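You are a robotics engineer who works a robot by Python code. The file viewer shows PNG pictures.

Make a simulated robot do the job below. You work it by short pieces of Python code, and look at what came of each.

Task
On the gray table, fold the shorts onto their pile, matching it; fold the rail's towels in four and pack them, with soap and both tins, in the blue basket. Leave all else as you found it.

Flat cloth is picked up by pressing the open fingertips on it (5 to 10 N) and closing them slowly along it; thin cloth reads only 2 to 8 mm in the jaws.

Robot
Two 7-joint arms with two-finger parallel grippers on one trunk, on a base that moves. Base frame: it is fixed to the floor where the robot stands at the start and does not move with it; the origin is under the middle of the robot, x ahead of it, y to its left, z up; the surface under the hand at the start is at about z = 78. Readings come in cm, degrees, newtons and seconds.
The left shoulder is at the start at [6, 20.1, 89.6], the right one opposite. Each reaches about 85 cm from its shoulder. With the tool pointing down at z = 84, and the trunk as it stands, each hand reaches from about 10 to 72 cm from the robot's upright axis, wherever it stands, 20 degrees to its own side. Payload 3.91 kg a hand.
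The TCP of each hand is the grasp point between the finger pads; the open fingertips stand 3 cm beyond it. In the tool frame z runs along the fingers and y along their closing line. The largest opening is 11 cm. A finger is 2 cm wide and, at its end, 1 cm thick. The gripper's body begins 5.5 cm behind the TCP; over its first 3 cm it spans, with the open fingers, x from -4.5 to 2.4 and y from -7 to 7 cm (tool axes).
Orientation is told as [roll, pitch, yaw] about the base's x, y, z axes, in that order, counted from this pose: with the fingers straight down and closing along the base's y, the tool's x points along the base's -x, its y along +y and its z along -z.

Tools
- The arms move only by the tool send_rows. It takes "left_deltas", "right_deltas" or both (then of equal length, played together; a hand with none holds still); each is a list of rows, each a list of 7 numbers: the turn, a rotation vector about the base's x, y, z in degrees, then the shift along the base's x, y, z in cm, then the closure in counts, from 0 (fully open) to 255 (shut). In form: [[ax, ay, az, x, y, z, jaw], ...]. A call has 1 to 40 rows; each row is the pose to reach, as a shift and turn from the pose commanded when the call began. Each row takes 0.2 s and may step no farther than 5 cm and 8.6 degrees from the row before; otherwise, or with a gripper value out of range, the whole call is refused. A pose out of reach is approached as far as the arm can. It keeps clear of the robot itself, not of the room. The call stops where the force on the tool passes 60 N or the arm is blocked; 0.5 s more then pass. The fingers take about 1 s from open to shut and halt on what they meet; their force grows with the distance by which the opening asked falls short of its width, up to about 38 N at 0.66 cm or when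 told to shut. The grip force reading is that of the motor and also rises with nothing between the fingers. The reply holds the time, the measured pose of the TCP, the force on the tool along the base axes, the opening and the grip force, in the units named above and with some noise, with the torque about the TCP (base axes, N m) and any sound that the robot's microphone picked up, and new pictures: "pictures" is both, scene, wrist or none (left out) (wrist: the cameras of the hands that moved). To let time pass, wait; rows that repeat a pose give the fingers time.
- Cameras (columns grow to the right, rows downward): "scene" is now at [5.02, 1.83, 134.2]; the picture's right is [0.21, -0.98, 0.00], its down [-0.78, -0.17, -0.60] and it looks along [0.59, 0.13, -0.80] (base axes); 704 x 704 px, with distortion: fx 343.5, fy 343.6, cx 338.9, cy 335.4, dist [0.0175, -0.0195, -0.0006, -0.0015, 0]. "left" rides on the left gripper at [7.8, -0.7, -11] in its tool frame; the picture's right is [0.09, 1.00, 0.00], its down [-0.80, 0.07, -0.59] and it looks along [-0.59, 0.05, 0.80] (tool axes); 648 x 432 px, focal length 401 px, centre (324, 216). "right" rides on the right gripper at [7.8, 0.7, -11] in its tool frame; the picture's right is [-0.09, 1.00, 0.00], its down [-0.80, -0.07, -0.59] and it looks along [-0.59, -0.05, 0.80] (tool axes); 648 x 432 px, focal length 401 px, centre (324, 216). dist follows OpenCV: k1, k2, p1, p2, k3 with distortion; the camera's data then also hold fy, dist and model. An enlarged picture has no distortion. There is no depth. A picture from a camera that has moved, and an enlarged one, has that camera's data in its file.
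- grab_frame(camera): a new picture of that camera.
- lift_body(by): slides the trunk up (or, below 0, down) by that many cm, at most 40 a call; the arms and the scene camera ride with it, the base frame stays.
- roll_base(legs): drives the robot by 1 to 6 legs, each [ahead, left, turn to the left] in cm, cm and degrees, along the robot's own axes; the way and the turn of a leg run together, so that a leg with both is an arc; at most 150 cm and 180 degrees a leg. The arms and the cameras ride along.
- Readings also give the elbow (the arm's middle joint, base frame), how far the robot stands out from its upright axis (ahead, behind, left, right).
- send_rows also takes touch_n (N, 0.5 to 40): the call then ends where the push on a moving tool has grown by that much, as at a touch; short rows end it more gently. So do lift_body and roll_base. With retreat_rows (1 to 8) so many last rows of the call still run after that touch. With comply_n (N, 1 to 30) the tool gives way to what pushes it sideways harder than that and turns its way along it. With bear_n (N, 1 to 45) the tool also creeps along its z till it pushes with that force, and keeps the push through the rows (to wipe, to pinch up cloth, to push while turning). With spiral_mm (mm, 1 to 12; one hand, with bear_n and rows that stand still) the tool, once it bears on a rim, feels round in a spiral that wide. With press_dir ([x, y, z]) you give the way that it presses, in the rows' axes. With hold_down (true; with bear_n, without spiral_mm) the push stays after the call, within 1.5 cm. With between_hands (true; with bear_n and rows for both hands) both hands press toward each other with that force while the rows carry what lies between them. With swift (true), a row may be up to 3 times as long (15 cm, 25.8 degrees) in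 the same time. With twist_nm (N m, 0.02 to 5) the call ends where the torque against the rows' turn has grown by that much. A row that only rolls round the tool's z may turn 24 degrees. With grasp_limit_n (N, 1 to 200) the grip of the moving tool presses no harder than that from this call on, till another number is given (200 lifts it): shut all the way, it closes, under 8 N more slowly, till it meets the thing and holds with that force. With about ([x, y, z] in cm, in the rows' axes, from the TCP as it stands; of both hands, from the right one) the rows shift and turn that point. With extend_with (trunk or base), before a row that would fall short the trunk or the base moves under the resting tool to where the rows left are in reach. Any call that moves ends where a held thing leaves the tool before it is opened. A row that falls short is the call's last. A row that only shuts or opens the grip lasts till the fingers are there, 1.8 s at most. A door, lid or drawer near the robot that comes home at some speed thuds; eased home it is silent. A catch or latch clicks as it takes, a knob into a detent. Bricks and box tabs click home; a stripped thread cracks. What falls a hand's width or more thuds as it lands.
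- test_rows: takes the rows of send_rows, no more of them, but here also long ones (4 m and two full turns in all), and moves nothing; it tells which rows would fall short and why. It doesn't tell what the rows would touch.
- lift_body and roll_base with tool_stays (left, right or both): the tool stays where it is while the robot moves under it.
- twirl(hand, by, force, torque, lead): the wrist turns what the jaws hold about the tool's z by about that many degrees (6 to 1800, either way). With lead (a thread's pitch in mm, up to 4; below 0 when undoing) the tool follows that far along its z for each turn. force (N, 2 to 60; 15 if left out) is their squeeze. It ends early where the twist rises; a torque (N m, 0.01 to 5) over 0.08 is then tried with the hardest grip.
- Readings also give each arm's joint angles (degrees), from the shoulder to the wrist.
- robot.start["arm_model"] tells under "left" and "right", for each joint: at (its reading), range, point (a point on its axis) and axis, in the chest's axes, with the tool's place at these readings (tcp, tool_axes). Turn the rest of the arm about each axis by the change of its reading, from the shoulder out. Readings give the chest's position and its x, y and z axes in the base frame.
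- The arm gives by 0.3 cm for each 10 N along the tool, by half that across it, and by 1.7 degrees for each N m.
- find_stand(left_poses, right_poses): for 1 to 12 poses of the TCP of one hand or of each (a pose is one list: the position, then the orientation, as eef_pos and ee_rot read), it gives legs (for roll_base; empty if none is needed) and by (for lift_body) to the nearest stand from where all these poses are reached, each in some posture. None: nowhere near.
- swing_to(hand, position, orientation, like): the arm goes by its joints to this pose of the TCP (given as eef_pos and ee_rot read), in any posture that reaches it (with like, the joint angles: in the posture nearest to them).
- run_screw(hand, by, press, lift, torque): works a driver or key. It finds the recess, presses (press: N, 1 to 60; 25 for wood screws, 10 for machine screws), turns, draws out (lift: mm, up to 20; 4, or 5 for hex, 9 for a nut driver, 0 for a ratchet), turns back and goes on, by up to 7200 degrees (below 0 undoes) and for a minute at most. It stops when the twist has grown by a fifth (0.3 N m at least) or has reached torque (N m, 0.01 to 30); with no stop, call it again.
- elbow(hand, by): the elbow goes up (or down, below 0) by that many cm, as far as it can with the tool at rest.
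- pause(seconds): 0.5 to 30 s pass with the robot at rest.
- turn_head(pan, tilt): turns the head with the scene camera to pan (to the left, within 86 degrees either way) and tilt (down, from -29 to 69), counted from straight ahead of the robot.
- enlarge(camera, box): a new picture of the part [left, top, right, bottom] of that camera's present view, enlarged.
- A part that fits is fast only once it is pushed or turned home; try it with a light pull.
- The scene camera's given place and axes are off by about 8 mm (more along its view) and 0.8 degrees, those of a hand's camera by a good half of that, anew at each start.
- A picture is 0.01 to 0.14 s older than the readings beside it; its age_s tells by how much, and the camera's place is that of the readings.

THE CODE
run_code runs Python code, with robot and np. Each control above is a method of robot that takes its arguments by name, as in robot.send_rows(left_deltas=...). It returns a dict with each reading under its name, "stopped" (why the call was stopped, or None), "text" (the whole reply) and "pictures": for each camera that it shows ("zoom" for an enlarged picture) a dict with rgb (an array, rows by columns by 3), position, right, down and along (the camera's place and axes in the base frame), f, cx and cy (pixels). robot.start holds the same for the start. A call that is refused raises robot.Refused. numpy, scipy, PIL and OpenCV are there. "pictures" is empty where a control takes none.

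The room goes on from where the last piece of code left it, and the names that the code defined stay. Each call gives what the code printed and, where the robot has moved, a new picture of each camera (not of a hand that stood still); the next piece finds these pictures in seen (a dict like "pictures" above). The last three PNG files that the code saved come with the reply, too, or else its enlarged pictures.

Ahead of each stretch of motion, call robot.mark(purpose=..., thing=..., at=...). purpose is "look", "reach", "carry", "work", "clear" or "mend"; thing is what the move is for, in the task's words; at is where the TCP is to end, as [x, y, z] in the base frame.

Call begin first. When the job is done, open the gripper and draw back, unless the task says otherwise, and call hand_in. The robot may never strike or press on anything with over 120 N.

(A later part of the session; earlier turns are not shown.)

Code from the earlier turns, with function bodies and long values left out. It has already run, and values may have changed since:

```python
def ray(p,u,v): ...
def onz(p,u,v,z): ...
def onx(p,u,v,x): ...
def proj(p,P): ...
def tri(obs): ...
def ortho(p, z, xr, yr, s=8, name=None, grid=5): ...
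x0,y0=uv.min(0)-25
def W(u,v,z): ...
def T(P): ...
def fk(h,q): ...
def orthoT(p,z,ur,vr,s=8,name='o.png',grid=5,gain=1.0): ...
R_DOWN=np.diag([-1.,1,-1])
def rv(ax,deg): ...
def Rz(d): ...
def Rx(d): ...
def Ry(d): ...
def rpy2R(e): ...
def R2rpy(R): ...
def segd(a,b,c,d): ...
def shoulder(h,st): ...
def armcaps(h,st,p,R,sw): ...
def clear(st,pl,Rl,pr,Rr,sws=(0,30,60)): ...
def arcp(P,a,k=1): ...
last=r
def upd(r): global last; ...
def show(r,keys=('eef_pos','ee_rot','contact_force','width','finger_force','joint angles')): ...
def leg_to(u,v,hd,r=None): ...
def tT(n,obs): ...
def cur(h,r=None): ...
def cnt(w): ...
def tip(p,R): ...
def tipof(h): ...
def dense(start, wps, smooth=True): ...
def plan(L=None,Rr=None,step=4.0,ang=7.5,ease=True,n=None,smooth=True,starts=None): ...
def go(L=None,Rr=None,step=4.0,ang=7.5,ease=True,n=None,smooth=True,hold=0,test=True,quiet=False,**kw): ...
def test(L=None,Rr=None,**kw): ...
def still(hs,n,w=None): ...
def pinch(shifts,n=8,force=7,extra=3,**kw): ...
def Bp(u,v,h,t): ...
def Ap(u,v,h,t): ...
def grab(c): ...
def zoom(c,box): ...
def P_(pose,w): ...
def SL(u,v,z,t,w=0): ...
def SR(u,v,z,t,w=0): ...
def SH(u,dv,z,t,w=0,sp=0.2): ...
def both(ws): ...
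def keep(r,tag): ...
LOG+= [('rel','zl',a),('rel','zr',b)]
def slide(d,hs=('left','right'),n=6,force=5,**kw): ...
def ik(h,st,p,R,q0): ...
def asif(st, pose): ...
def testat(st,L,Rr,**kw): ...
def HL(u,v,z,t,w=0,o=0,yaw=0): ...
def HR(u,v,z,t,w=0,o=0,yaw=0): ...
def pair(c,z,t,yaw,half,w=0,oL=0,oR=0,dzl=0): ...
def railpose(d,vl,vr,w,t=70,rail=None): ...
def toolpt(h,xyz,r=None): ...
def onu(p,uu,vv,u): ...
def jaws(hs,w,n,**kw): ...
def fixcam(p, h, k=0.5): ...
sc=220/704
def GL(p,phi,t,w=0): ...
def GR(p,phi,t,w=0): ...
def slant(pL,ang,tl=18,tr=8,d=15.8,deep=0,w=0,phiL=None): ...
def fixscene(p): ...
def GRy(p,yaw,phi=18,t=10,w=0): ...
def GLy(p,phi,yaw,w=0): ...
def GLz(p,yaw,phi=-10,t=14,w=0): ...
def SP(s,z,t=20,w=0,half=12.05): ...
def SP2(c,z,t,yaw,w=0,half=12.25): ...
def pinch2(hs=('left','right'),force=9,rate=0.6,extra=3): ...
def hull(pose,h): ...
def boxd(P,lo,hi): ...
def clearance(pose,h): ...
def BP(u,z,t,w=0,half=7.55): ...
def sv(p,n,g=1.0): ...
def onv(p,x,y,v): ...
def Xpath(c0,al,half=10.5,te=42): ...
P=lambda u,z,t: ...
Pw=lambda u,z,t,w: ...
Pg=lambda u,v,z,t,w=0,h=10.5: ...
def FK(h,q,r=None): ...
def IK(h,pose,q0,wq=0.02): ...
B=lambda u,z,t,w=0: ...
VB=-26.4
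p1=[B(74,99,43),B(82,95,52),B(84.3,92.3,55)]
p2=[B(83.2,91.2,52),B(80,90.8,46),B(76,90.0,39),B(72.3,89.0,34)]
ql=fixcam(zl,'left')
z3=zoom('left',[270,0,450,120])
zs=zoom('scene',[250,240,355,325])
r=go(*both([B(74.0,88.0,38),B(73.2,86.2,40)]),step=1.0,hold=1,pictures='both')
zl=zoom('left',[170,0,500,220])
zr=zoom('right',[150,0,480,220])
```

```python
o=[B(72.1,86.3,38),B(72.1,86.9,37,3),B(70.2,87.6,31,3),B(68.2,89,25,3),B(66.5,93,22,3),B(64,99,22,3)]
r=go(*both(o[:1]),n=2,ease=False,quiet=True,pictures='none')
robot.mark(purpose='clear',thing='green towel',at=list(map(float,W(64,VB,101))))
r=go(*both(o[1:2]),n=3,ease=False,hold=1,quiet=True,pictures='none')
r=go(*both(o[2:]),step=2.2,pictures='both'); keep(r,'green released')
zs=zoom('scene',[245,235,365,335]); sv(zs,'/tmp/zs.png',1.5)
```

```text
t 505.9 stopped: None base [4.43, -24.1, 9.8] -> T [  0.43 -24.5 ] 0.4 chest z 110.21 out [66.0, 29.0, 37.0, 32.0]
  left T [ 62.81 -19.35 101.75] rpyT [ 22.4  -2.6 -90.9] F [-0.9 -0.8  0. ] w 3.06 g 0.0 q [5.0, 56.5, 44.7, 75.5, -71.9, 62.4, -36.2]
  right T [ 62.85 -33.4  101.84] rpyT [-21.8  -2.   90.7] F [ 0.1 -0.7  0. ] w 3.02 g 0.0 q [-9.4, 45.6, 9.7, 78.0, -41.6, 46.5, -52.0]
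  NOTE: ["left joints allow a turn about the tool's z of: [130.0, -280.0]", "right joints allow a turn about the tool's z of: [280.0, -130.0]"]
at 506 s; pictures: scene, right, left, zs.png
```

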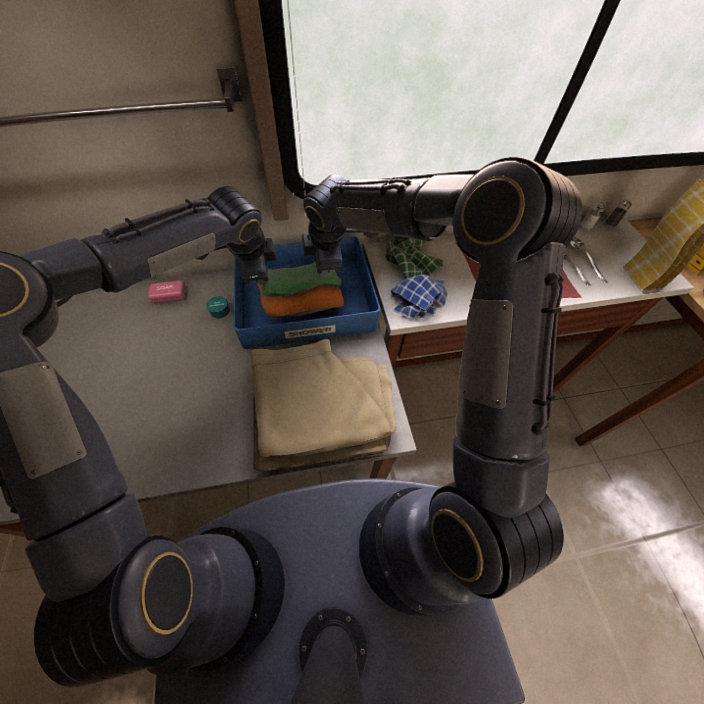

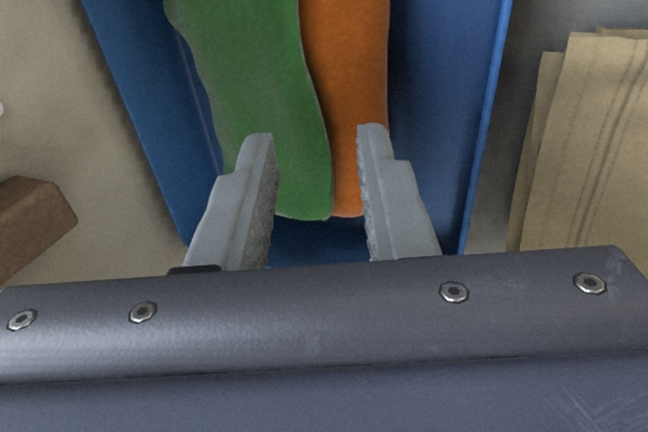

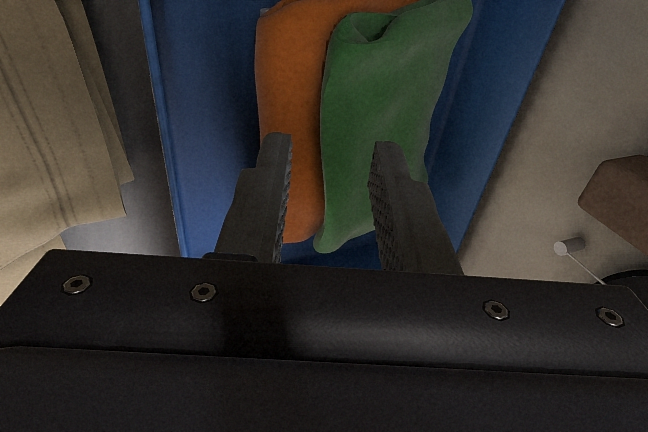

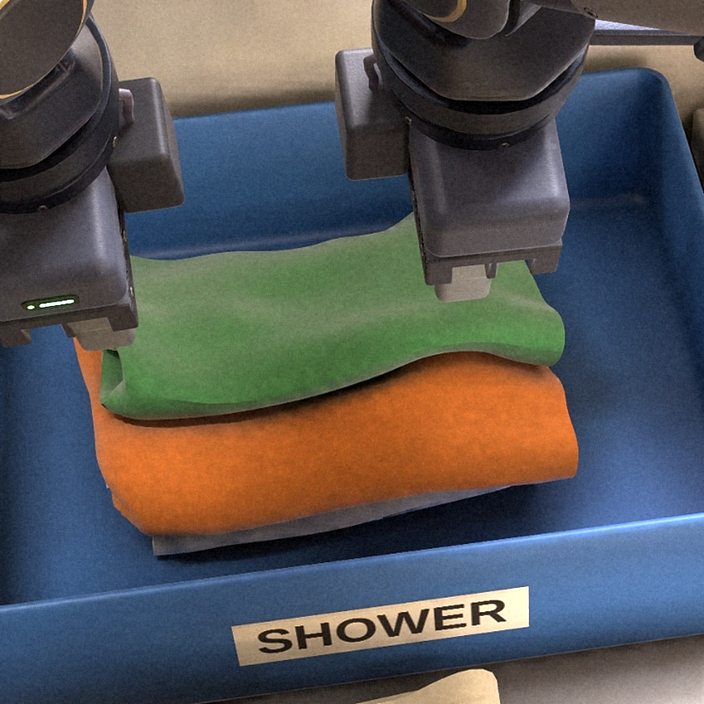

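```python
zl=zoom('left',[300,0,500,135]); sv(zl,'/tmp/zl.png',2.4)
zt=zoom('scene',[135,262,255,342]); sv(zt,'/tmp/zt.png',1.4)
pl=fixcam(r['pictures']['left'],'left');pr=fixcam(r['pictures']['right'],'right');qs=fixscene(zs)
for n,a in dict(gfoldL=[(qs,105,405),(pr,331,216)],gfoldR=[(qs,562,350),(pl,316,250)],ghemL=[(pl,465,3),(qs,132,258)]).items():
    X,res=tri(a);print(n,T(X).round(1),np.round(res,2))
orthoT(pl,83,(58,90),(-47,-9),s=18,name='/tmp/o2.png',gain=1.9)
```

```text
gfoldL [ 69.9 -17.2  85.5] [0.34 0.34]
gfoldR [ 69.4 -38.1  86.4] [0.08 0.08]
ghemL [ 84.  -18.1  80.9] [0.33 0.33]
at 506 s; pictures: zl.png, zt.png, o2.png
```

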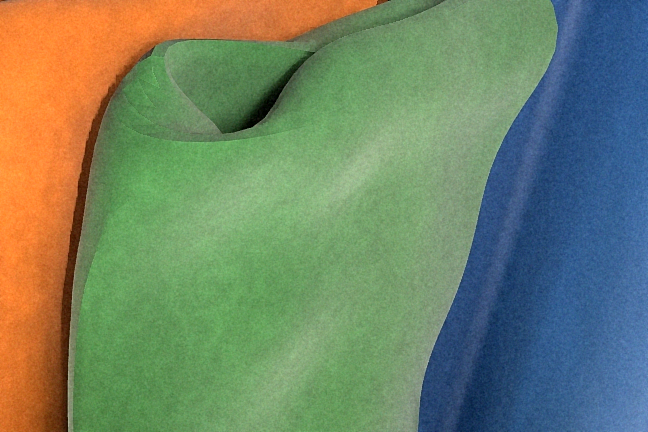

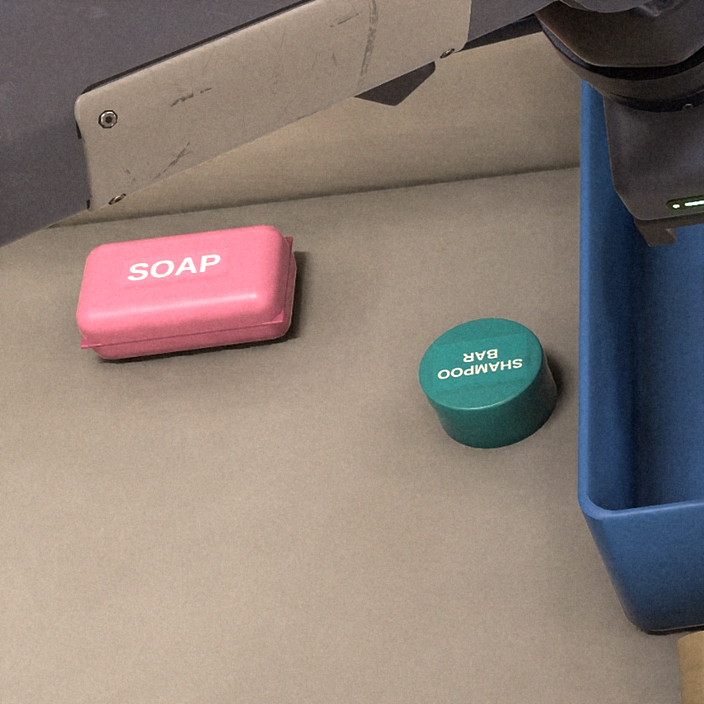

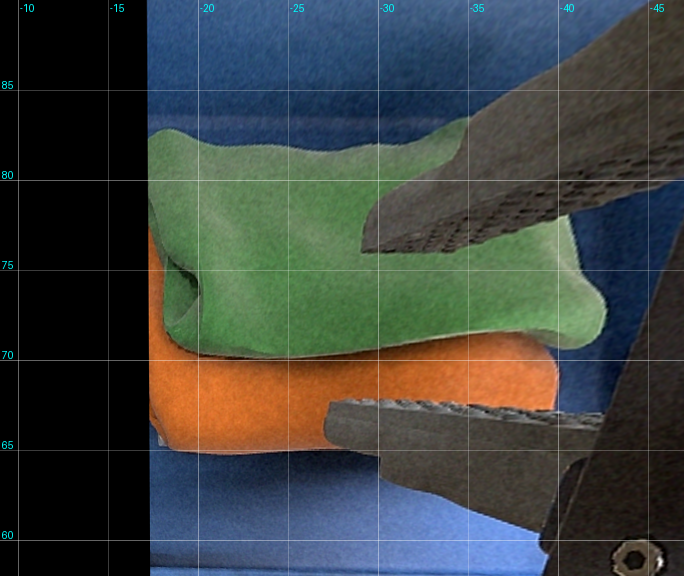

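```python
qt=fixscene(zt)
idx={t:i for i,(t,k,p) in enumerate(LOG) if k=='scene'}
so=fixscene(LOG[idx['at orange']][2]); sg=fixscene(LOG[idx['green pinched']][2]); sg2=fixscene(LOG[idx['at green']][2])
X,res=tri([(qt,481,364),(so,381,282),(sg2,451,270)]);print('teal top',T(X).round(2),np.round(res,2))
X,res=tri([(qt,175,267),(so,328,267.5),(sg2,398,257)]);print('soap label',T(X).round(2),np.round(res,2))
for z in (79.5,80): print(z,[T(onz(qt,x,y,z)).round(1) for x,y in [(80,347),(283,321),(293,237)]])
print('teal',[T(onz(qt,x,y,81.0)).round(1) for x,y in [(419,372),(544,355),(481,318),(481,410)]],T(onz(qt,495,448,77.95)).round(1))
sc=r['pictures']['scene']; x0,y0,h0=last['robot x, y, heading']
for z in (95,88):
    print(z,[ (Rz(-h0)@(onz(sc,x,y,z)-[x0,y0,0]))[:2].round(1).tolist() for x,y in [(190,527),(250,495),(310,482),(370,480),(435,487),(492,600),(523,700),(157,700)]])
print([l for l in last['text'].split('\n') if 'trunk' in l])
```

```text
Traceback (most recent call last):
  File "code162", line 3, in <module>
    so=fixscene(LOG[idx['at orange']][2]); sg=fixscene(LOG[idx['green pinched']][2]); sg2=fixscene(LOG[idx['at green']][2])
                                                           ~~~^^^^^^^^^^^^^^^^^
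KeyError: 'green pinched'
at 506 s; pictures: none, as the robot has not moved
```

```python
so=fixscene(LOG[idx['at orange']][2]); sg2=fixscene(LOG[idx['at green']][2])
X,res=tri([(qt,481,364),(so,381,282),(sg2,451,270)]);print('teal top',T(X).round(2),np.round(res,2))
X,res=tri([(qt,175,267),(so,328,267.5),(sg2,398,257)]);print('soap label',T(X).round(2),np.round(res,2))
for z in (79.5,80): print(z,[T(onz(qt,x,y,z)).round(1) for x,y in [(80,347),(283,321),(293,237)]])
print('teal',[T(onz(qt,x,y,81.0)).round(1) for x,y in [(419,372),(544,355),(481,318),(481,410)]],T(onz(qt,495,448,77.95)).round(1))
sc=r['pictures']['scene']; x0,y0,h0=last['robot x, y, heading']
for z in (95,88):
    print(z,[ (Rz(-h0)@(onz(sc,x,y,z)-[x0,y0,0]))[:2].round(1).tolist() for x,y in [(190,527),(250,495),(310,482),(370,480),(435,487),(492,600),(523,700),(157,700)]])
print([l for l in last['text'].split('\n') if 'trunk' in l])
```

```text
teal top [74.33 -3.37 79.78] [0.33 0.26 0.39]
soap label [82.09 11.32 80.74] [0.21 0.28 0.23]
79.5 [array([78.4, 15.9, 79.5]), array([78.5,  6.4, 79.5]), array([84.2,  6.4, 79.5])]
80 [array([78. , 15.6, 80. ]), array([78. ,  6.1, 80. ]), array([83.7,  6.1, 80. ])]
teal [array([72.8, -0.9, 81. ]), array([72.9, -6.7, 81. ]), array([75.7, -3.6, 81. ]), array([70. , -3.8, 81. ])] [70.1 -3.6 78. ]
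95 [[15.1, 19.8], [18.1, 10.7], [18.3, 1.1], [16.9, -8.6], [14.1, -18.7], [-1.2, -21.7], [-11.6, -21.5], [-3.7, 22.7]]
88 [[16.3, 22.3], [19.6, 12.1], [19.9, 1.4], [18.3, -9.5], [15.1, -20.8], [-2.0, -24.1], [-13.5, -23.9], [-4.7, 25.5]]
['trunk travel left (down, up): [-54.6, 4.4]']
at 506 s; pictures: none, as the robot has not moved
```

```python
def IT(u,v,z,t,w=0,yaw=0): R=Rz(yaw)@Ry(-t)@R_DOWN;return (tip([u,v,z],R),R,w)
DZ=last['chest position'][2]-89.57
SB=(0.3,29,-28,DZ); SA=(0.3,-7,-28,DZ)
def testL(st,L):
    rows=plan([asif(st,w) for w in L],None,4.5,8,True,None,True)
    rows={k:v[::2]+[v[-1]] for k,v in rows.items()}
    return robot.test_rows(**rows)['text'][:230]
print(IT(0,0,0,15)[1].round(2))
for t in (12,15,18,21):
    print(t,'yellow',testL(SB,[IT(76,46,92,t,8),IT(83.8,47,79.2,t,8)]))
for t in (6,9,12,15):
    print(t,'soap',testL(SA,[IT(76,10,92,t,8),IT(81.7,11.1,79.0,t,8)]))
```

```text
[[-0.97  0.    0.26]
 [ 0.    1.    0.  ]
 [-0.26  0.   -0.97]]
12 yellow every row is in reach
15 yellow every row is in reach
18 yellow every row is in reach
21 yellow every row is in reach
6 soap every row is in reach
9 soap every row is in reach
12 soap every row is in reach
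15 soap every row is in reach
at 506 s; pictures: scene
```

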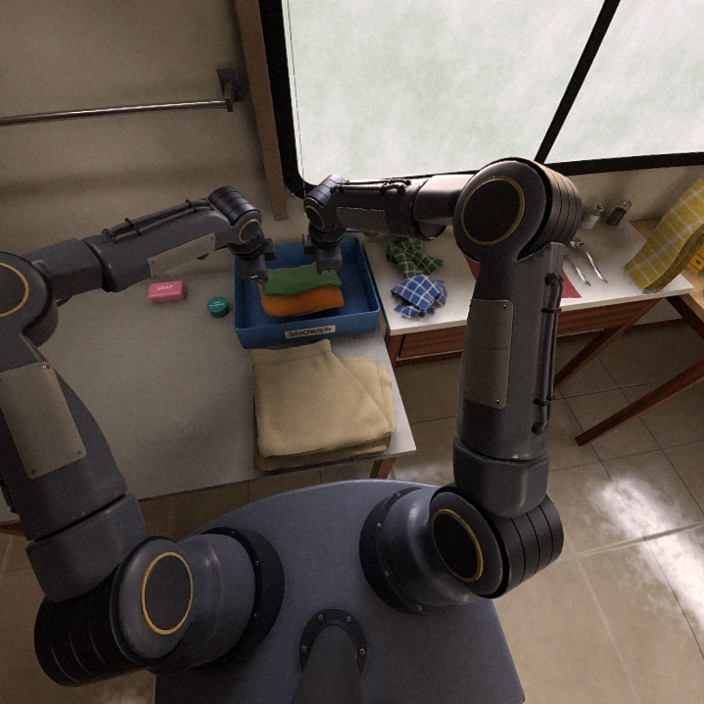

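```python
SB=(0.3,29,-25,DZ); SA=(0.3,-7,-25,DZ)
print('yellow',testL(SB,[IT(76,46,92,13,8),IT(84.5,47,79.0,13,8)]))
print('soap',testL(SA,[IT(76,10,92,7,8),IT(82.5,11.1,79.0,7,8)]))
print('places',testL(SA,[IT(62.4,-16,92,13,8),IT(62.4,-16,79.3,13,8)]),testL(SA,[IT(62.4,-35.5,92,7,8),IT(62.4,-35.5,79.3,7,8)]))
preY=IT(77,46,93,15,8)
Lp=asif(SB,preY); print(Lp[0],R2rpy(Lp[1]))
Rp=HR(43,-49,101,10,3,0,0)
test([Lp],[Rp])
```

```text
yellow every row is in reach
soap left hand would fall short: row 11, 12 (row 11: joint 4 at its end (1 is at the shoulder); short by 1.1 cm and 0.0 degrees; no clear posture reaches the last pose from here; it does with the base 10.0 cm ahead and 0.0 to the left;
places every row is in reach every row is in reach
[61.73 23.42 95.9 ] [ -0.  -15.   25.4]
17 rows: every row is in reach
at 506 s; pictures: scene
```

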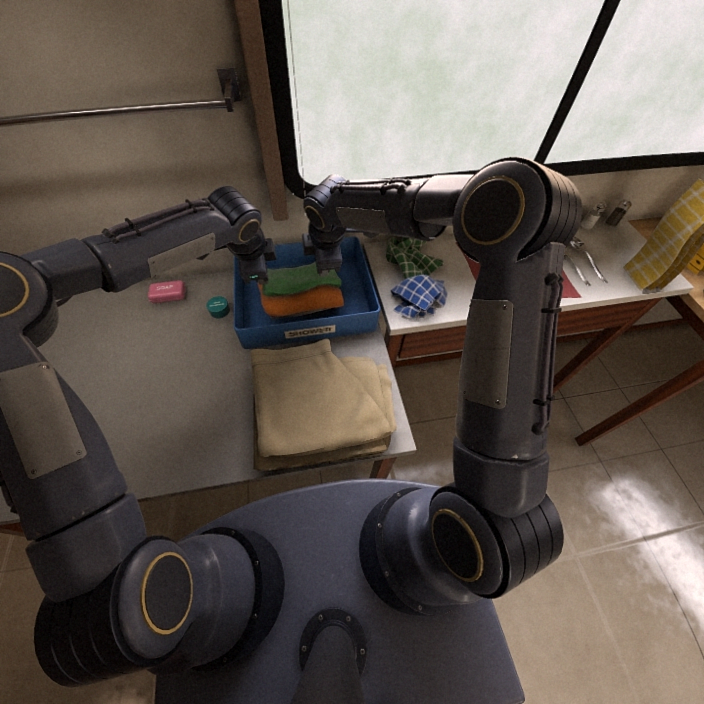

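```python
SB=(0.3,29,-27,DZ); SA=(0.3,-7,-27,DZ)
preY=IT(76.5,46,93,15,8)
robot.mark(purpose='reach',thing='sun cream tin',at=list(map(float,W(83,47,82.2))))
r=go([asif(SB,preY)],[Rp],pictures='none')
r=upd(robot.roll_base(legs=[leg_to(0.0,29.5,-27)])); show(r); keep(r,'at yellow')
print(tipof('left'),tipof('right'))
```

```text
t 510.6 stopped: None base [4.43, -24.1, 9.8] -> T [  0.43 -24.5 ] 0.4 chest z 110.27 out [63.0, 29.0, 55.0, 39.0]
  left T [59.57 25.25 95.91] rpyT [ -0.3 -15.2  27.7] F [-0.4 -0.4  0.5] w 7.92 g 0.0 q [42.2, 48.7, 33.5, 62.7, -52.2, 57.9, 23.9]
  right T [ 42.5  -48.97 103.92] rpyT [-10.2   0.   90.1] F [ 0.  -0.3  0.6] w 3.02 g 0.0 q [8.5, 11.8, 10.4, 114.7, -30.8, 47.5, -70.3]
  NOTE: ["left joints allow a turn about the tool's z of: [200.0, -190.0]", "right joints allow a turn about the tool's z of: [250.0, -110.0]"]
t 513.8 stopped: None base [-4.75, 28.46, -17.2] -> T [-0.04 28.85] -26.6 chest z 110.27 out [63.0, 29.0, 55.0, 39.0]
  left T [75.2  46.52 95.93] rpyT [ -0.2 -15.2   0.8] F [-0.6 -0.4  0.7] w 7.92 g 0.0 q [42.2, 48.7, 33.5, 62.6, -52.2, 57.9, 24.0]
  right T [ 26.4  -11.96 103.89] rpyT [-10.2   0.   63.2] F [-0.2 -0.5  0.1] w 3.02 g 0.0 q [8.6, 11.8, 10.4, 114.7, -30.7, 47.5, -70.3]
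[75.98 46.52 93.03] [ 26.87 -12.2  100.94]
at 514 s; pictures: scene, right, left
```

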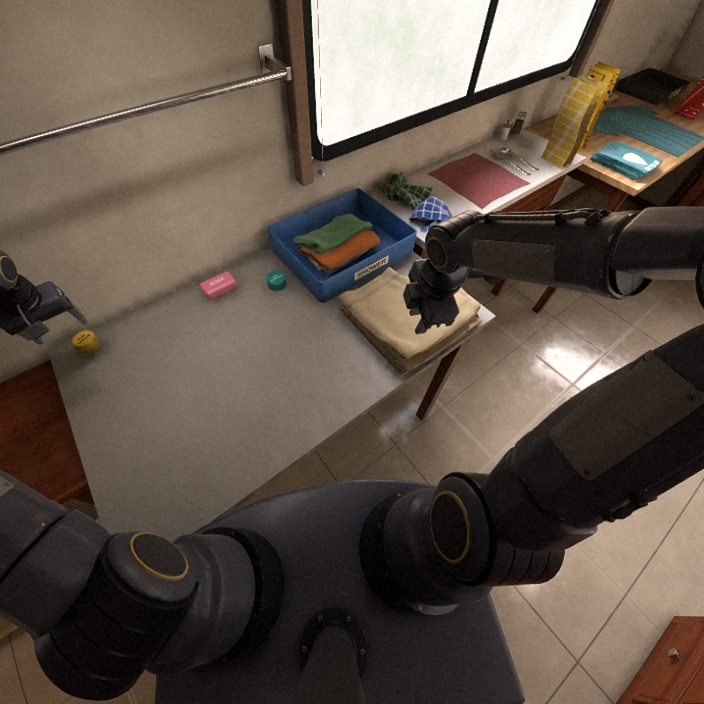

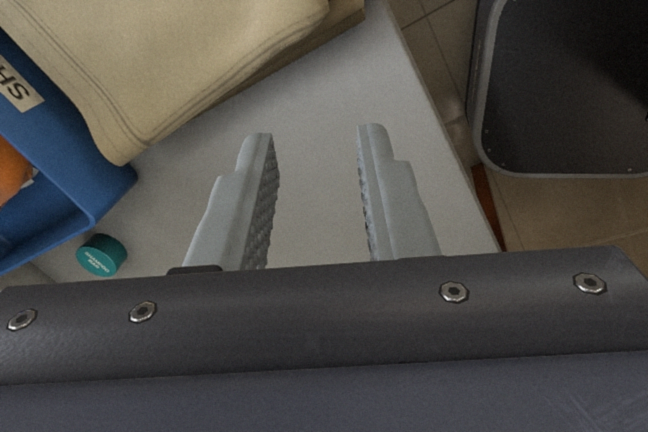

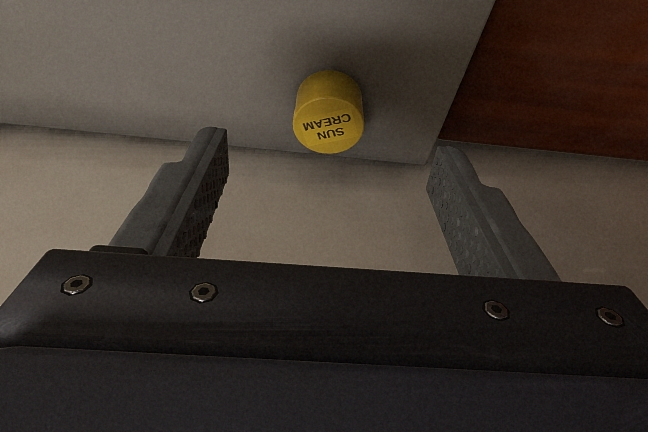

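```python
sc=fixscene(r['pictures']['scene'])
for z in (0,20,40,60,75,90): print(z,[T(onz(sc,x,y,z))[:2].round(0).tolist() for x,y in [(675,617),(620,702),(703,617),(674,654)]])
zc=zoom('scene',[590,590,704,704]); sv(zc,'/tmp/zc.png',1.4)
zy=zoom('left',[260,55,400,165]); sv(zy,'/tmp/zy.png',1.8)
pl=fixcam(grab('left'),'left')
print('top c',T(onz(pl,328,125,81.8)).round(2),'L,R',T(onz(pl,293,124,81.8)).round(2),T(onz(pl,363,126,81.8)).round(2),'near,far',T(onz(pl,330,96,81.8)).round(2),T(onz(pl,327,154,81.8)).round(2),'base near',T(onz(pl,331,69,77.95)).round(2))
zb=zoom('scene',[270,185,420,305]); sv(zb,'/tmp/zb.png',1.5)
```

```text
0 [[-79.0, -64.0], [-79.0, -27.0], [-86.0, -72.0], [-85.0, -53.0]]
20 [[-68.0, -52.0], [-68.0, -21.0], [-75.0, -60.0], [-73.0, -43.0]]
40 [[-57.0, -41.0], [-58.0, -14.0], [-63.0, -47.0], [-62.0, -33.0]]
60 [[-47.0, -29.0], [-47.0, -7.0], [-51.0, -35.0], [-50.0, -23.0]]
75 [[-38.0, -21.0], [-39.0, -2.0], [-42.0, -25.0], [-41.0, -16.0]]
90 [[-30.0, -12.0], [-31.0, 3.0], [-34.0, -16.0], [-33.0, -8.0]]
top c [83.45 46.92 81.8 ] L,R [83.65 44.42 81.8 ] [83.25 49.43 81.8 ] near,far [81.   46.82 81.8 ] [86.27 47.13 81.8 ] base near [81.4  46.85 77.95]
at 514 s; pictures: zc.png, zy.png, zb.png
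```

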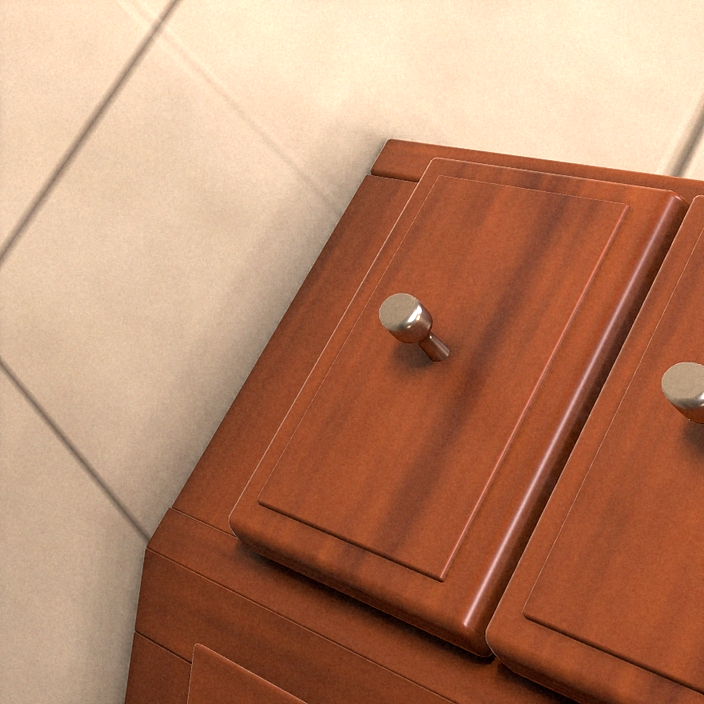

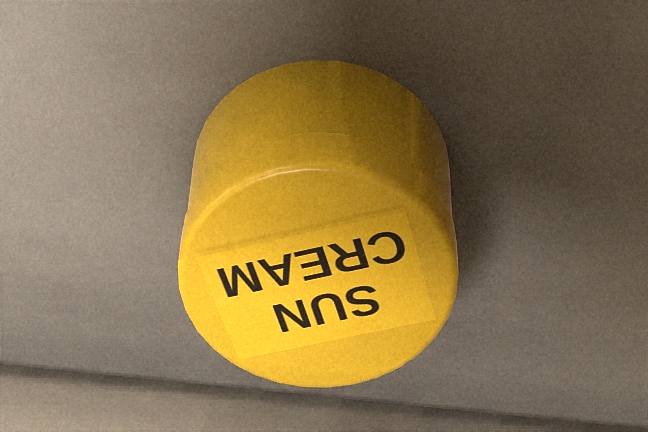

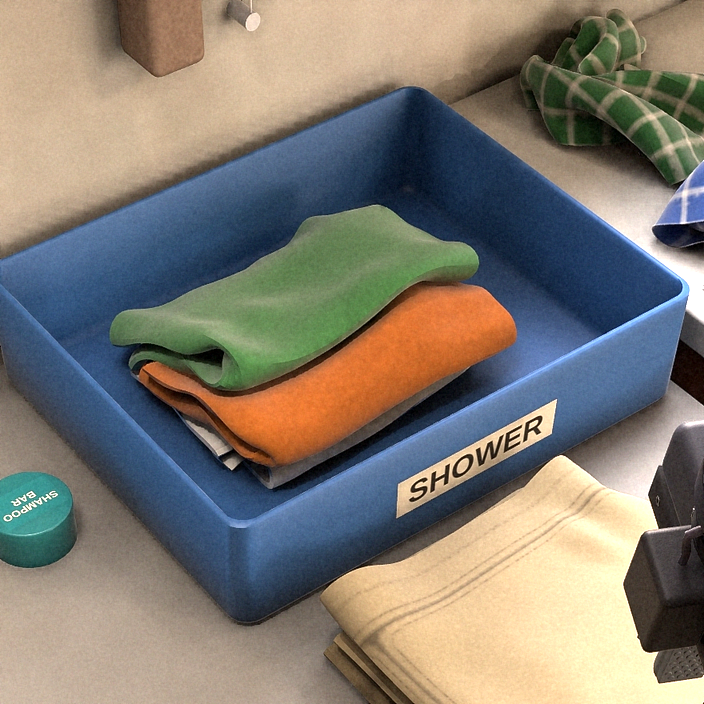

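```python
robot.mark(purpose='reach',thing='sun cream tin',at=list(map(float,W(83.2,46.93,82.2))))
r=go([IT(82.2,46.93,85.5,14,7.5),IT(83.9,46.93,79.3,14,7.2)],None,step=3,pictures='none')
assert not r['stopped']
r=jaws(('left',),0,2,grasp_limit_n=15,pictures='wrist')
```

```text
t 515.6 stopped: None base [-4.76, 28.44, -17.2] -> T [-0.05 28.84] -26.6 chest z 110.27 out [70.0, 29.0, 59.0, 39.0]
  left T [83.16 46.94 82.22] rpyT [ -0.2 -13.9   0.2] F [-0.7 -0.2  0.8] w 7.22 g 0.1 q [34.1, 79.8, 31.2, 18.0, -50.5, 62.7, 5.2]
  right T [ 26.4  -11.89 103.92] rpyT [-10.3   0.   63.3] F [ 0.1 -0.4  0. ] w 3.02 g 0.1 q [8.5, 11.7, 10.4, 114.8, -30.8, 47.5, -70.3]
  NOTE: ["left joints allow a turn about the tool's z of: [170.0, -170.0]"]
t 517.4 stopped: None base [-4.76, 28.44, -17.2] -> T [-0.05 28.84] -26.6 chest z 110.27 out [70.0, 29.0, 59.0, 39.0]
  left T [83.19 47.01 82.21] rpyT [ -0.1 -14.2   0.2] F [-0.1 -0.3  2. ] w 5.07 g 14.8 q [34.3, 79.6, 31.1, 18.5, -50.6, 62.2, 5.4]
  right T [ 26.4  -11.9  103.93] rpyT [-10.2   0.   63.3] F [ 0.1 -0.4  0.4] w 3.02 g 0.2 q [8.5, 11.7, 10.4, 114.7, -30.7, 47.5, -70.3]
  NOTE: ["left joints allow a turn about the tool's z of: [170.0, -170.0]"]
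at 517 s; pictures: scene, left
```

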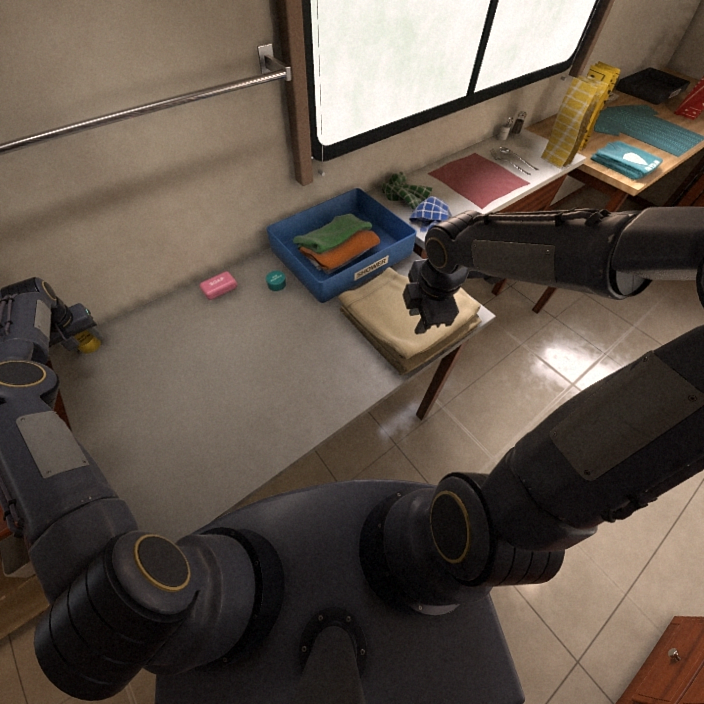

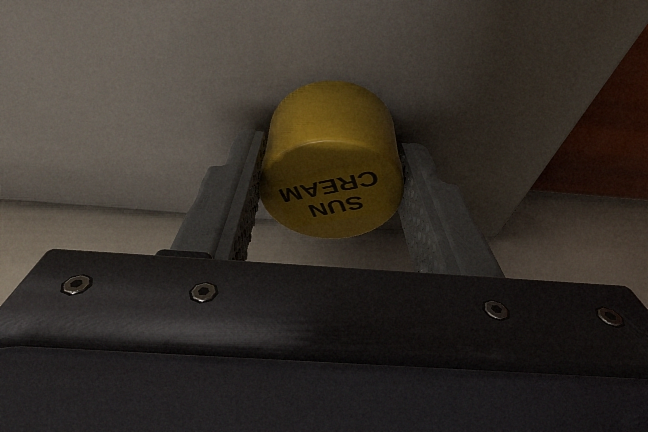

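```python
robot.mark(purpose='carry',thing='sun cream tin',at=list(map(float,W(62,-16,82.6))))
r=go([IT(82.0,46.5,86,14,0),IT(74,38,93,14,0),IT(62.8,19.8,93,14,0)],None,pictures='none')
assert not r['stopped'] and r['left_width']>4.8
r=upd(robot.roll_base(legs=[leg_to(0.2,-7,-27)])); show(r); keep(r,'at A')
print(tipof('left'))
```

```text
t 520.8 stopped: None base [-4.76, 28.44, -17.2] -> T [-0.05 28.84] -26.6 chest z 110.21 out [63.0, 29.0, 40.0, 39.0]
  left T [62.1  19.78 95.87] rpyT [  0.2 -13.8  -0.4] F [-0.2 -0.2 -0.4] w 5.07 g 14.1 q [11.3, 49.4, 27.3, 81.0, -59.5, 58.4, 65.1]
  right T [ 26.38 -11.96 103.89] rpyT [-10.2   0.   63.3] F [ 0.1 -0.2  0.6] w 3.02 g 0.0 q [8.5, 11.7, 10.4, 114.7, -30.7, 47.6, -70.3]
  NOTE: ["left joints allow a turn about the tool's z of: [240.0, -180.0]"]
t 523.4 stopped: None base [1.79, -6.36, -17.6] -> T [ 0.73 -6.57] -27.0 chest z 110.21 out [63.0, 29.0, 40.0, 39.0]
  left T [ 62.7  -16.27  95.88] rpyT [  0.2 -13.8  -0.9] F [-0.7 -0.2 -0.3] w 5.07 g 14.8 q [11.3, 49.3, 27.3, 81.1, -59.5, 58.4, 65.2]
  right T [ 26.77 -47.73 103.88] rpyT [-10.2   0.   62.8] F [ 0.  -0.5  0.3] w 3.02 g 0.1 q [8.5, 11.7, 10.4, 114.7, -30.7, 47.6, -70.3]
[ 63.42 -16.27  92.97]
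at 523 s; pictures: scene, right, left
```

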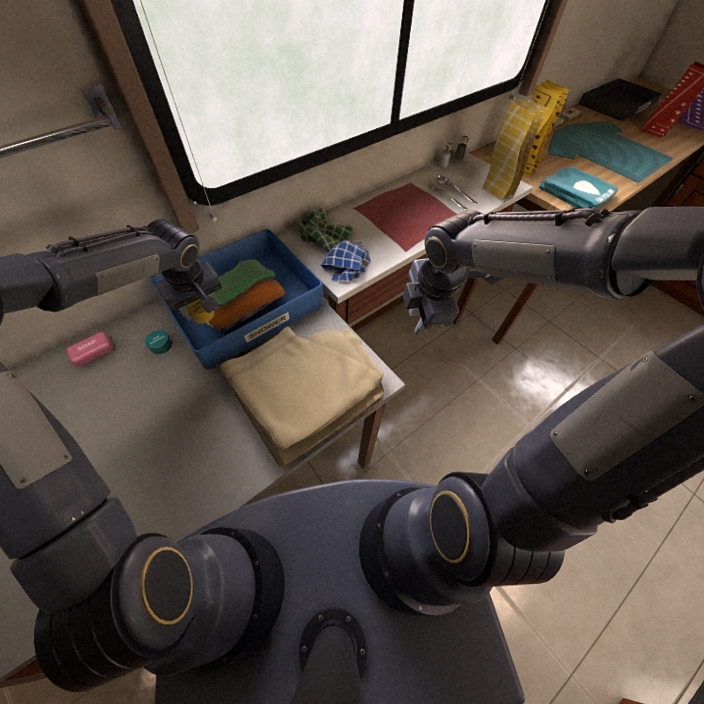

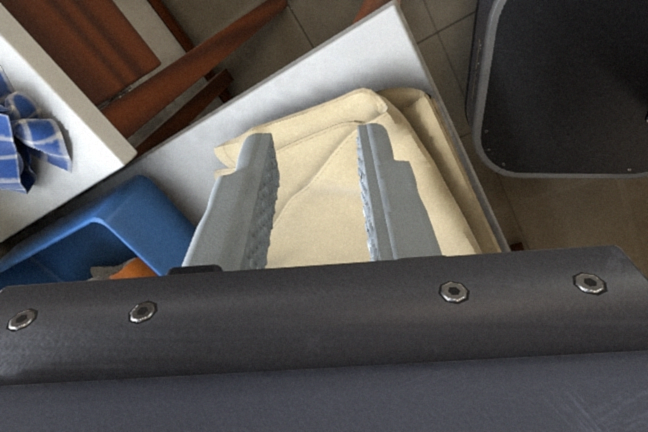

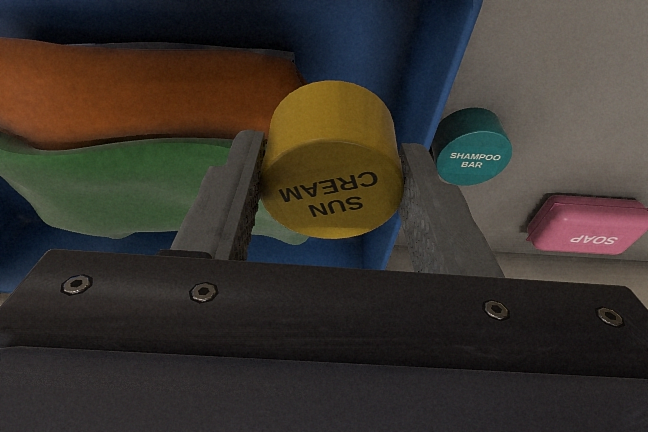

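```python
pl=fixcam(grab('left'),'left'); PLA=pl
print('white edge',[T(onz(pl,x,y,80)).round(1) for x,y in [(294,53),(200,45),(100,44)]])
print('orange edge',[T(onz(pl,x,y,82.8)).round(1) for x,y in [(290,62),(200,50),(100,46),(20,39)]])
print('left rim in/out',[T(onz(pl,x,y,86.7)).round(1) for x,y in [(474,10),(481,10),(436,112),(442,112)]])
li=[i for i,(t,k,p) in enumerate(LOG) if t=='green released' and k=='left'][0]; p2=fixcam(LOG[li][2],'left')
print('near rim out/in',[T(onz(p2,x,y,86.7)).round(1) for x,y in [(146,50),(155,50),(178,245),(186,245)]])
li=[i for i,(t,k,p) in enumerate(LOG) if t=='green released' and k=='right'][0]; p3=fixcam(LOG[li][2],'right')
print('near rim out/in R',[T(onz(p3,x,y,86.7)).round(1) for x,y in [(508,40),(499,40),(466,245),(459,245)]])
zi=zoom('left',[420,90,648,265]); sv(zi,'/tmp/zi.png',1.8)
orthoT(pl,80,(55,90),(-40,20),s=12,name='/tmp/o2.png',gain=1.9)
```

```text
white edge [array([ 66.2, -18.6,  80. ]), array([ 66.1, -24.6,  80. ]), array([ 66.5, -31.2,  80. ])]
orange edge [array([ 65.2, -18.6,  82.8]), array([ 64.9, -23.8,  82.8]), array([ 65.1, -29.6,  82.8]), array([ 65. , -34.1,  82.8])]
left rim in/out [array([ 59.9, -10.3,  86.7]), array([ 59.9, -10. ,  86.7]), array([ 65.3, -10.5,  86.7]), array([ 65.3, -10.1,  86.7])]
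near rim out/in [array([ 57.8, -19. ,  86.7]), array([ 58.3, -19. ,  86.7]), array([ 57.5, -33.9,  86.7]), array([ 58. , -34. ,  86.7])]
near rim out/in R [array([ 57.5, -33.9,  86.7]), array([ 57.9, -33.9,  86.7]), array([ 57.5, -18.2,  86.7]), array([ 58. , -18.1,  86.7])]
at 523 s; pictures: zi.png, o2.png
```

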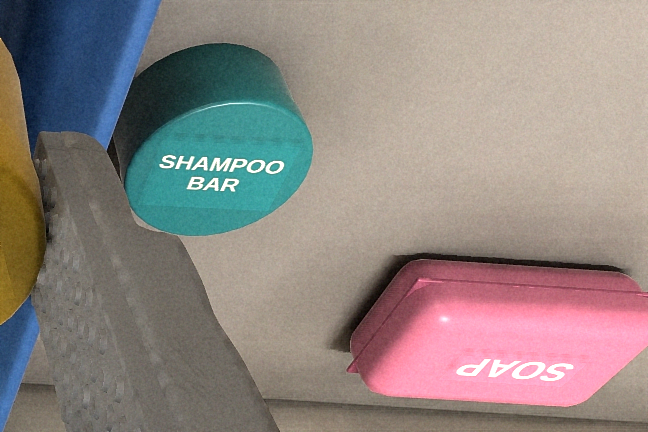

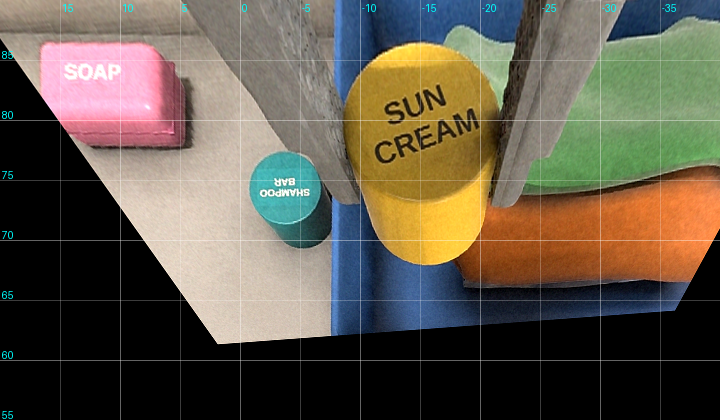

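```python
robot.mark(purpose='carry',thing='sun cream tin',at=list(map(float,W(61.5,-16.6,82.7))))
r=go([IT(62.3,-16.6,88,14,0),IT(62.2,-16.6,80.6,14,0)],None,step=3,pictures='none')
assert not r['stopped']
r=go([IT(62.2,-16.6,79.3,14,0)],None,n=4,ease=False,touch_n=3,pictures='wrist'); print(tipof('left'))
```

```text
t 524.9 stopped: None base [1.79, -6.35, -17.5] -> T [ 0.73 -6.56] -26.9 chest z 110.2 out [62.0, 29.0, 39.0, 39.0]
  left T [ 61.49 -16.55  83.47] rpyT [ -0.  -14.1   0.2] F [-0.5 -0.2 -0.4] w 5.07 g 14.6 q [10.7, 61.2, 19.0, 83.3, -69.8, 44.9, 77.2]
  right T [ 26.78 -47.69 103.9 ] rpyT [-10.2   0.   62.8] F [-0.2 -0.2  0.1] w 3.02 g 0.0 q [8.5, 11.6, 10.4, 114.7, -30.7, 47.6, -70.3]
  NOTE: ["left joints allow a turn about the tool's z of: [250.0, -180.0]"]
t 526.4 stopped: stopped in row 4 (left hand): the force on the tool changed by as much as was asked; the commanded pose now lies on the row's line, as far along as the tool got base [1.79, -6.35, -17.5] -> T [ 0.73 -6.56] -26.9 chest z 110.2 out [62.0, 29.0, 38.0, 39.0]
  left T [ 61.42 -16.6   82.68] rpyT [  0.1 -14.1  -0.3] F [-0.5 -0.   0.1] w 5.07 g 14.5 q [10.6, 62.1, 18.4, 83.1, -70.2, 44.2, 77.2]
  right T [ 26.78 -47.7  103.9 ] rpyT [-10.2   0.   62.8] F [-0.5 -0.5  0.5] w 3.02 g 0.0 q [8.5, 11.7, 10.4, 114.7, -30.7, 47.6, -70.3]
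  NOTE: ["left joints allow a turn about the tool's z of: [250.0, -180.0]", "stopped in row 4 (left hand): the force on the tool changed by as much as was asked; the commanded pose now lies on the row's line, as far along as the tool got"]
[ 62.15 -16.6   79.77]
at 526 s; pictures: scene, left
```

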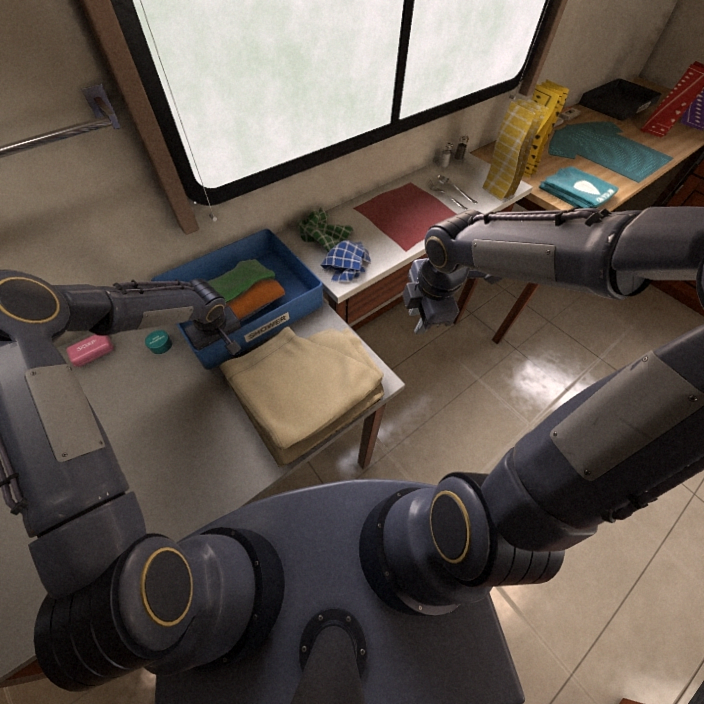

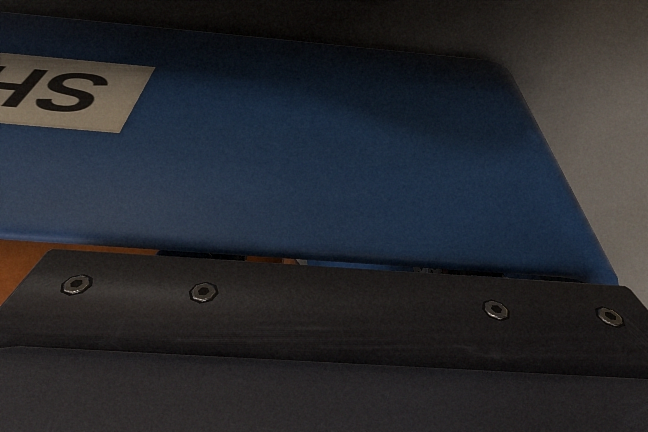

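```python
qi=fixcam(zi,'left')
X,res=tri([(qi,218,170),(qt,481,364)]);print('teal top',T(X).round(2),np.round(res,2))
X,res=tri([(qi,418,279),(qt,283,321)]);print('soap near-right flange',T(X).round(2),np.round(res,2))
X,res=tri([(qi,347,372),(qt,293,237)]);print('soap far-right flange',T(X).round(2),np.round(res,2))
robot.mark(purpose='clear',thing='sun cream tin',at=list(map(float,W(61,-16.6,93))))
r=jaws(('left',),6.2,2,pictures='none')
robot.mark(purpose='reach',thing='shampoo bar tin',at=list(map(float,W(73,-3.7,82))))
r=go([IT(62.0,-16.6,85,12,6.2),IT(62.5,-15.5,90.5,8,6.4),IT(67,-8,92,4,7.2),IT(71,-3.7,89.5,3,7.2)],None,step=3.2,pictures='wrist'); keep(r,'teal pre')
```

```text
teal top [75.67 -2.77 78.11] [0.2 0.2]
soap near-right flange [80.13  6.9  78.4 ] [0.39 0.39]
soap far-right flange [85.42  6.48 79.03] [0.55 0.55]
t 527.1 stopped: None base [1.79, -6.35, -17.5] -> T [ 0.73 -6.56] -26.9 chest z 110.2 out [62.0, 29.0, 38.0, 39.0]
  left T [ 61.41 -16.59  82.7 ] rpyT [  0.1 -14.   -0.3] F [-0.6 -0.1  0.6] w 6.17 g 0.0 q [10.6, 62.1, 18.5, 83.0, -70.1, 44.3, 77.1]
  right T [ 26.77 -47.7  103.9 ] rpyT [-10.2   0.   62.8] F [-0.3 -0.7  0.1] w 3.02 g 0.0 q [8.5, 11.7, 10.4, 114.7, -30.7, 47.6, -70.3]
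  NOTE: ["left joints allow a turn about the tool's z of: [250.0, -180.0]"]
t 530.1 stopped: None base [1.79, -6.35, -17.5] -> T [ 0.73 -6.56] -26.9 chest z 110.18 out [66.0, 29.0, 46.0, 39.0]
  left T [70.91 -3.74 92.54] rpyT [-0.1 -3.2  0. ] F [-0.  -0.2  0.2] w 7.18 g 0.0 q [26.7, 55.9, 29.9, 61.9, -49.7, 67.5, 36.7]
  right T [ 26.79 -47.67 103.91] rpyT [-10.2   0.   62.8] F [ 0.1 -0.8  0.4] w 3.02 g 0.0 q [8.5, 11.6, 10.4, 114.7, -30.7, 47.6, -70.3]
  NOTE: ["left joints allow a turn about the tool's z of: [210.0, -180.0]"]
at 530 s; pictures: scene, left
```

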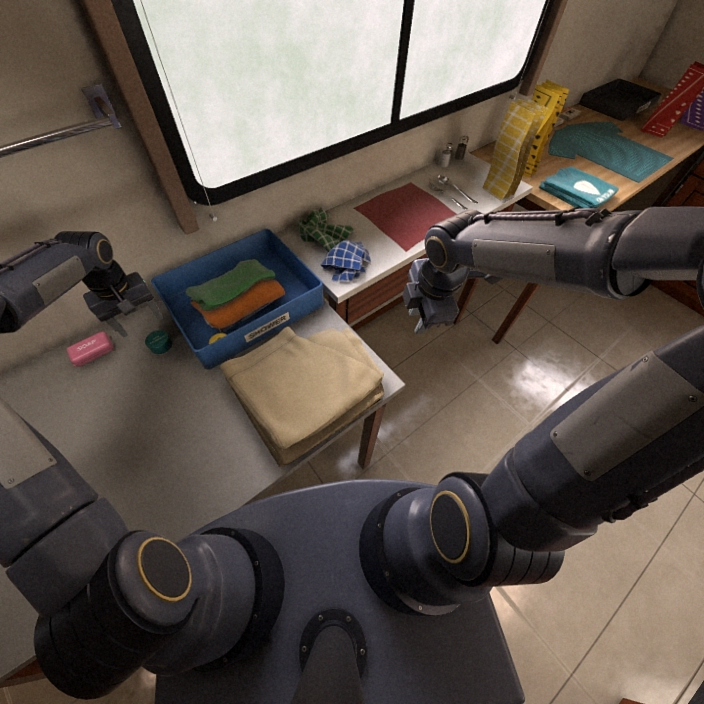

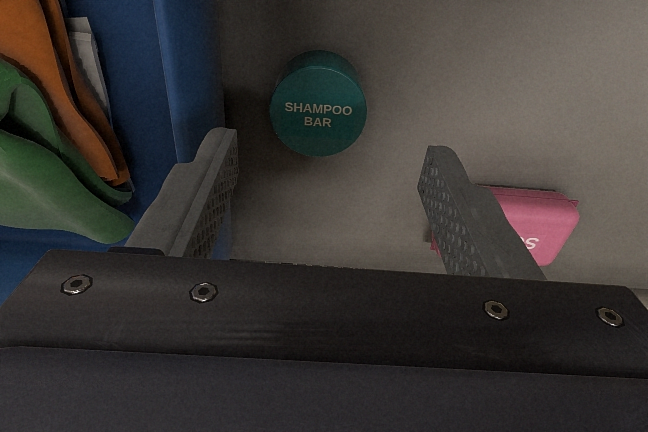

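```python
pl=fixcam(r['pictures']['left'],'left'); PT=pl
X,res=tri([(qi,218,170),(pl,318,112)]);print('teal top',T(X).round(2),np.round(res,2))
for z in (80.8,81.2): print(z,[T(onz(pl,x,y,z)).round(2) for x,y in [(270,110),(367,113),(319,67),(317,156)]])
print('base near',T(onz(pl,320,50,77.95)).round(2),'basket outer rim',T(onz(pl,178,150,86.7)).round(2),T(onz(pl,163,40,86.7)).round(2),'basket foot',T(onz(pl,222,60,78)).round(2))
zk=zoom('left',[0,0,240,260]); sv(zk,'/tmp/zk.png',2.0)
```

```text
teal top [73.16 -4.29 81.19] [0.07 0.07]
80.8 [array([73.4 , -7.12, 80.8 ]), array([73.09, -1.32, 80.8 ]), array([70.6 , -4.39, 80.8 ]), array([76.34, -4.09, 80.8 ])]
81.2 [array([73.21, -7.07, 81.2 ]), array([72.9 , -1.37, 81.2 ]), array([70.45, -4.39, 81.2 ]), array([76.1, -4.1, 81.2])]
base near [70.58 -4.39 77.95] basket outer rim [ 72.97 -10.8   86.7 ] [ 67.95 -10.63  86.7 ] basket foot [ 71.69 -10.41  78.  ]
at 530 s; pictures: zk.png
```

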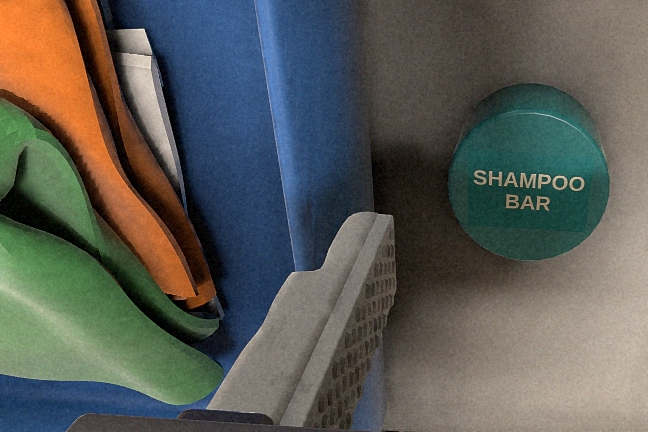

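```python
r=go([IT(73.0,-4.15,85,2,7.1),IT(73.3,-4.15,79.2,2,7.1)],None,step=2.5,pictures='none')
assert not r['stopped']
r=jaws(('left',),0,2,grasp_limit_n=15,pictures='wrist')
```

```text
t 531.8 stopped: None base [1.79, -6.35, -17.5] -> T [ 0.73 -6.56] -26.9 chest z 110.27 out [68.0, 29.0, 45.0, 39.0]
  left T [73.17 -4.14 82.11] rpyT [-0.  -1.8 -0.1] F [-0.1  0.   0.1] w 7.18 g 0.0 q [26.9, 70.7, 27.8, 49.7, -52.4, 63.7, 33.1]
  right T [ 26.8  -47.65 103.93] rpyT [-10.3   0.   62.8] F [ 0.1 -0.9  0.5] w 3.02 g 0.1 q [8.5, 11.7, 10.4, 114.8, -30.7, 47.5, -70.3]
  NOTE: ["left joints allow a turn about the tool's z of: [210.0, -150.0]"]
t 533.3 stopped: None base [1.79, -6.35, -17.5] -> T [ 0.73 -6.56] -26.9 chest z 110.26 out [68.0, 29.0, 45.0, 39.0]
  left T [73.2  -4.21 82.13] rpyT [ 0.1 -1.6  0. ] F [ 0.2  0.2 -0.1] w 5.7 g 13.5 q [26.7, 70.9, 27.8, 49.3, -52.2, 64.1, 32.9]
  right T [ 26.8  -47.66 103.91] rpyT [-10.2   0.   62.8] F [-0.1 -1.   0.5] w 3.02 g 0.0 q [8.5, 11.7, 10.4, 114.7, -30.7, 47.5, -70.3]
  NOTE: ["left joints allow a turn about the tool's z of: [210.0, -150.0]"]
at 533 s; pictures: scene, left
```

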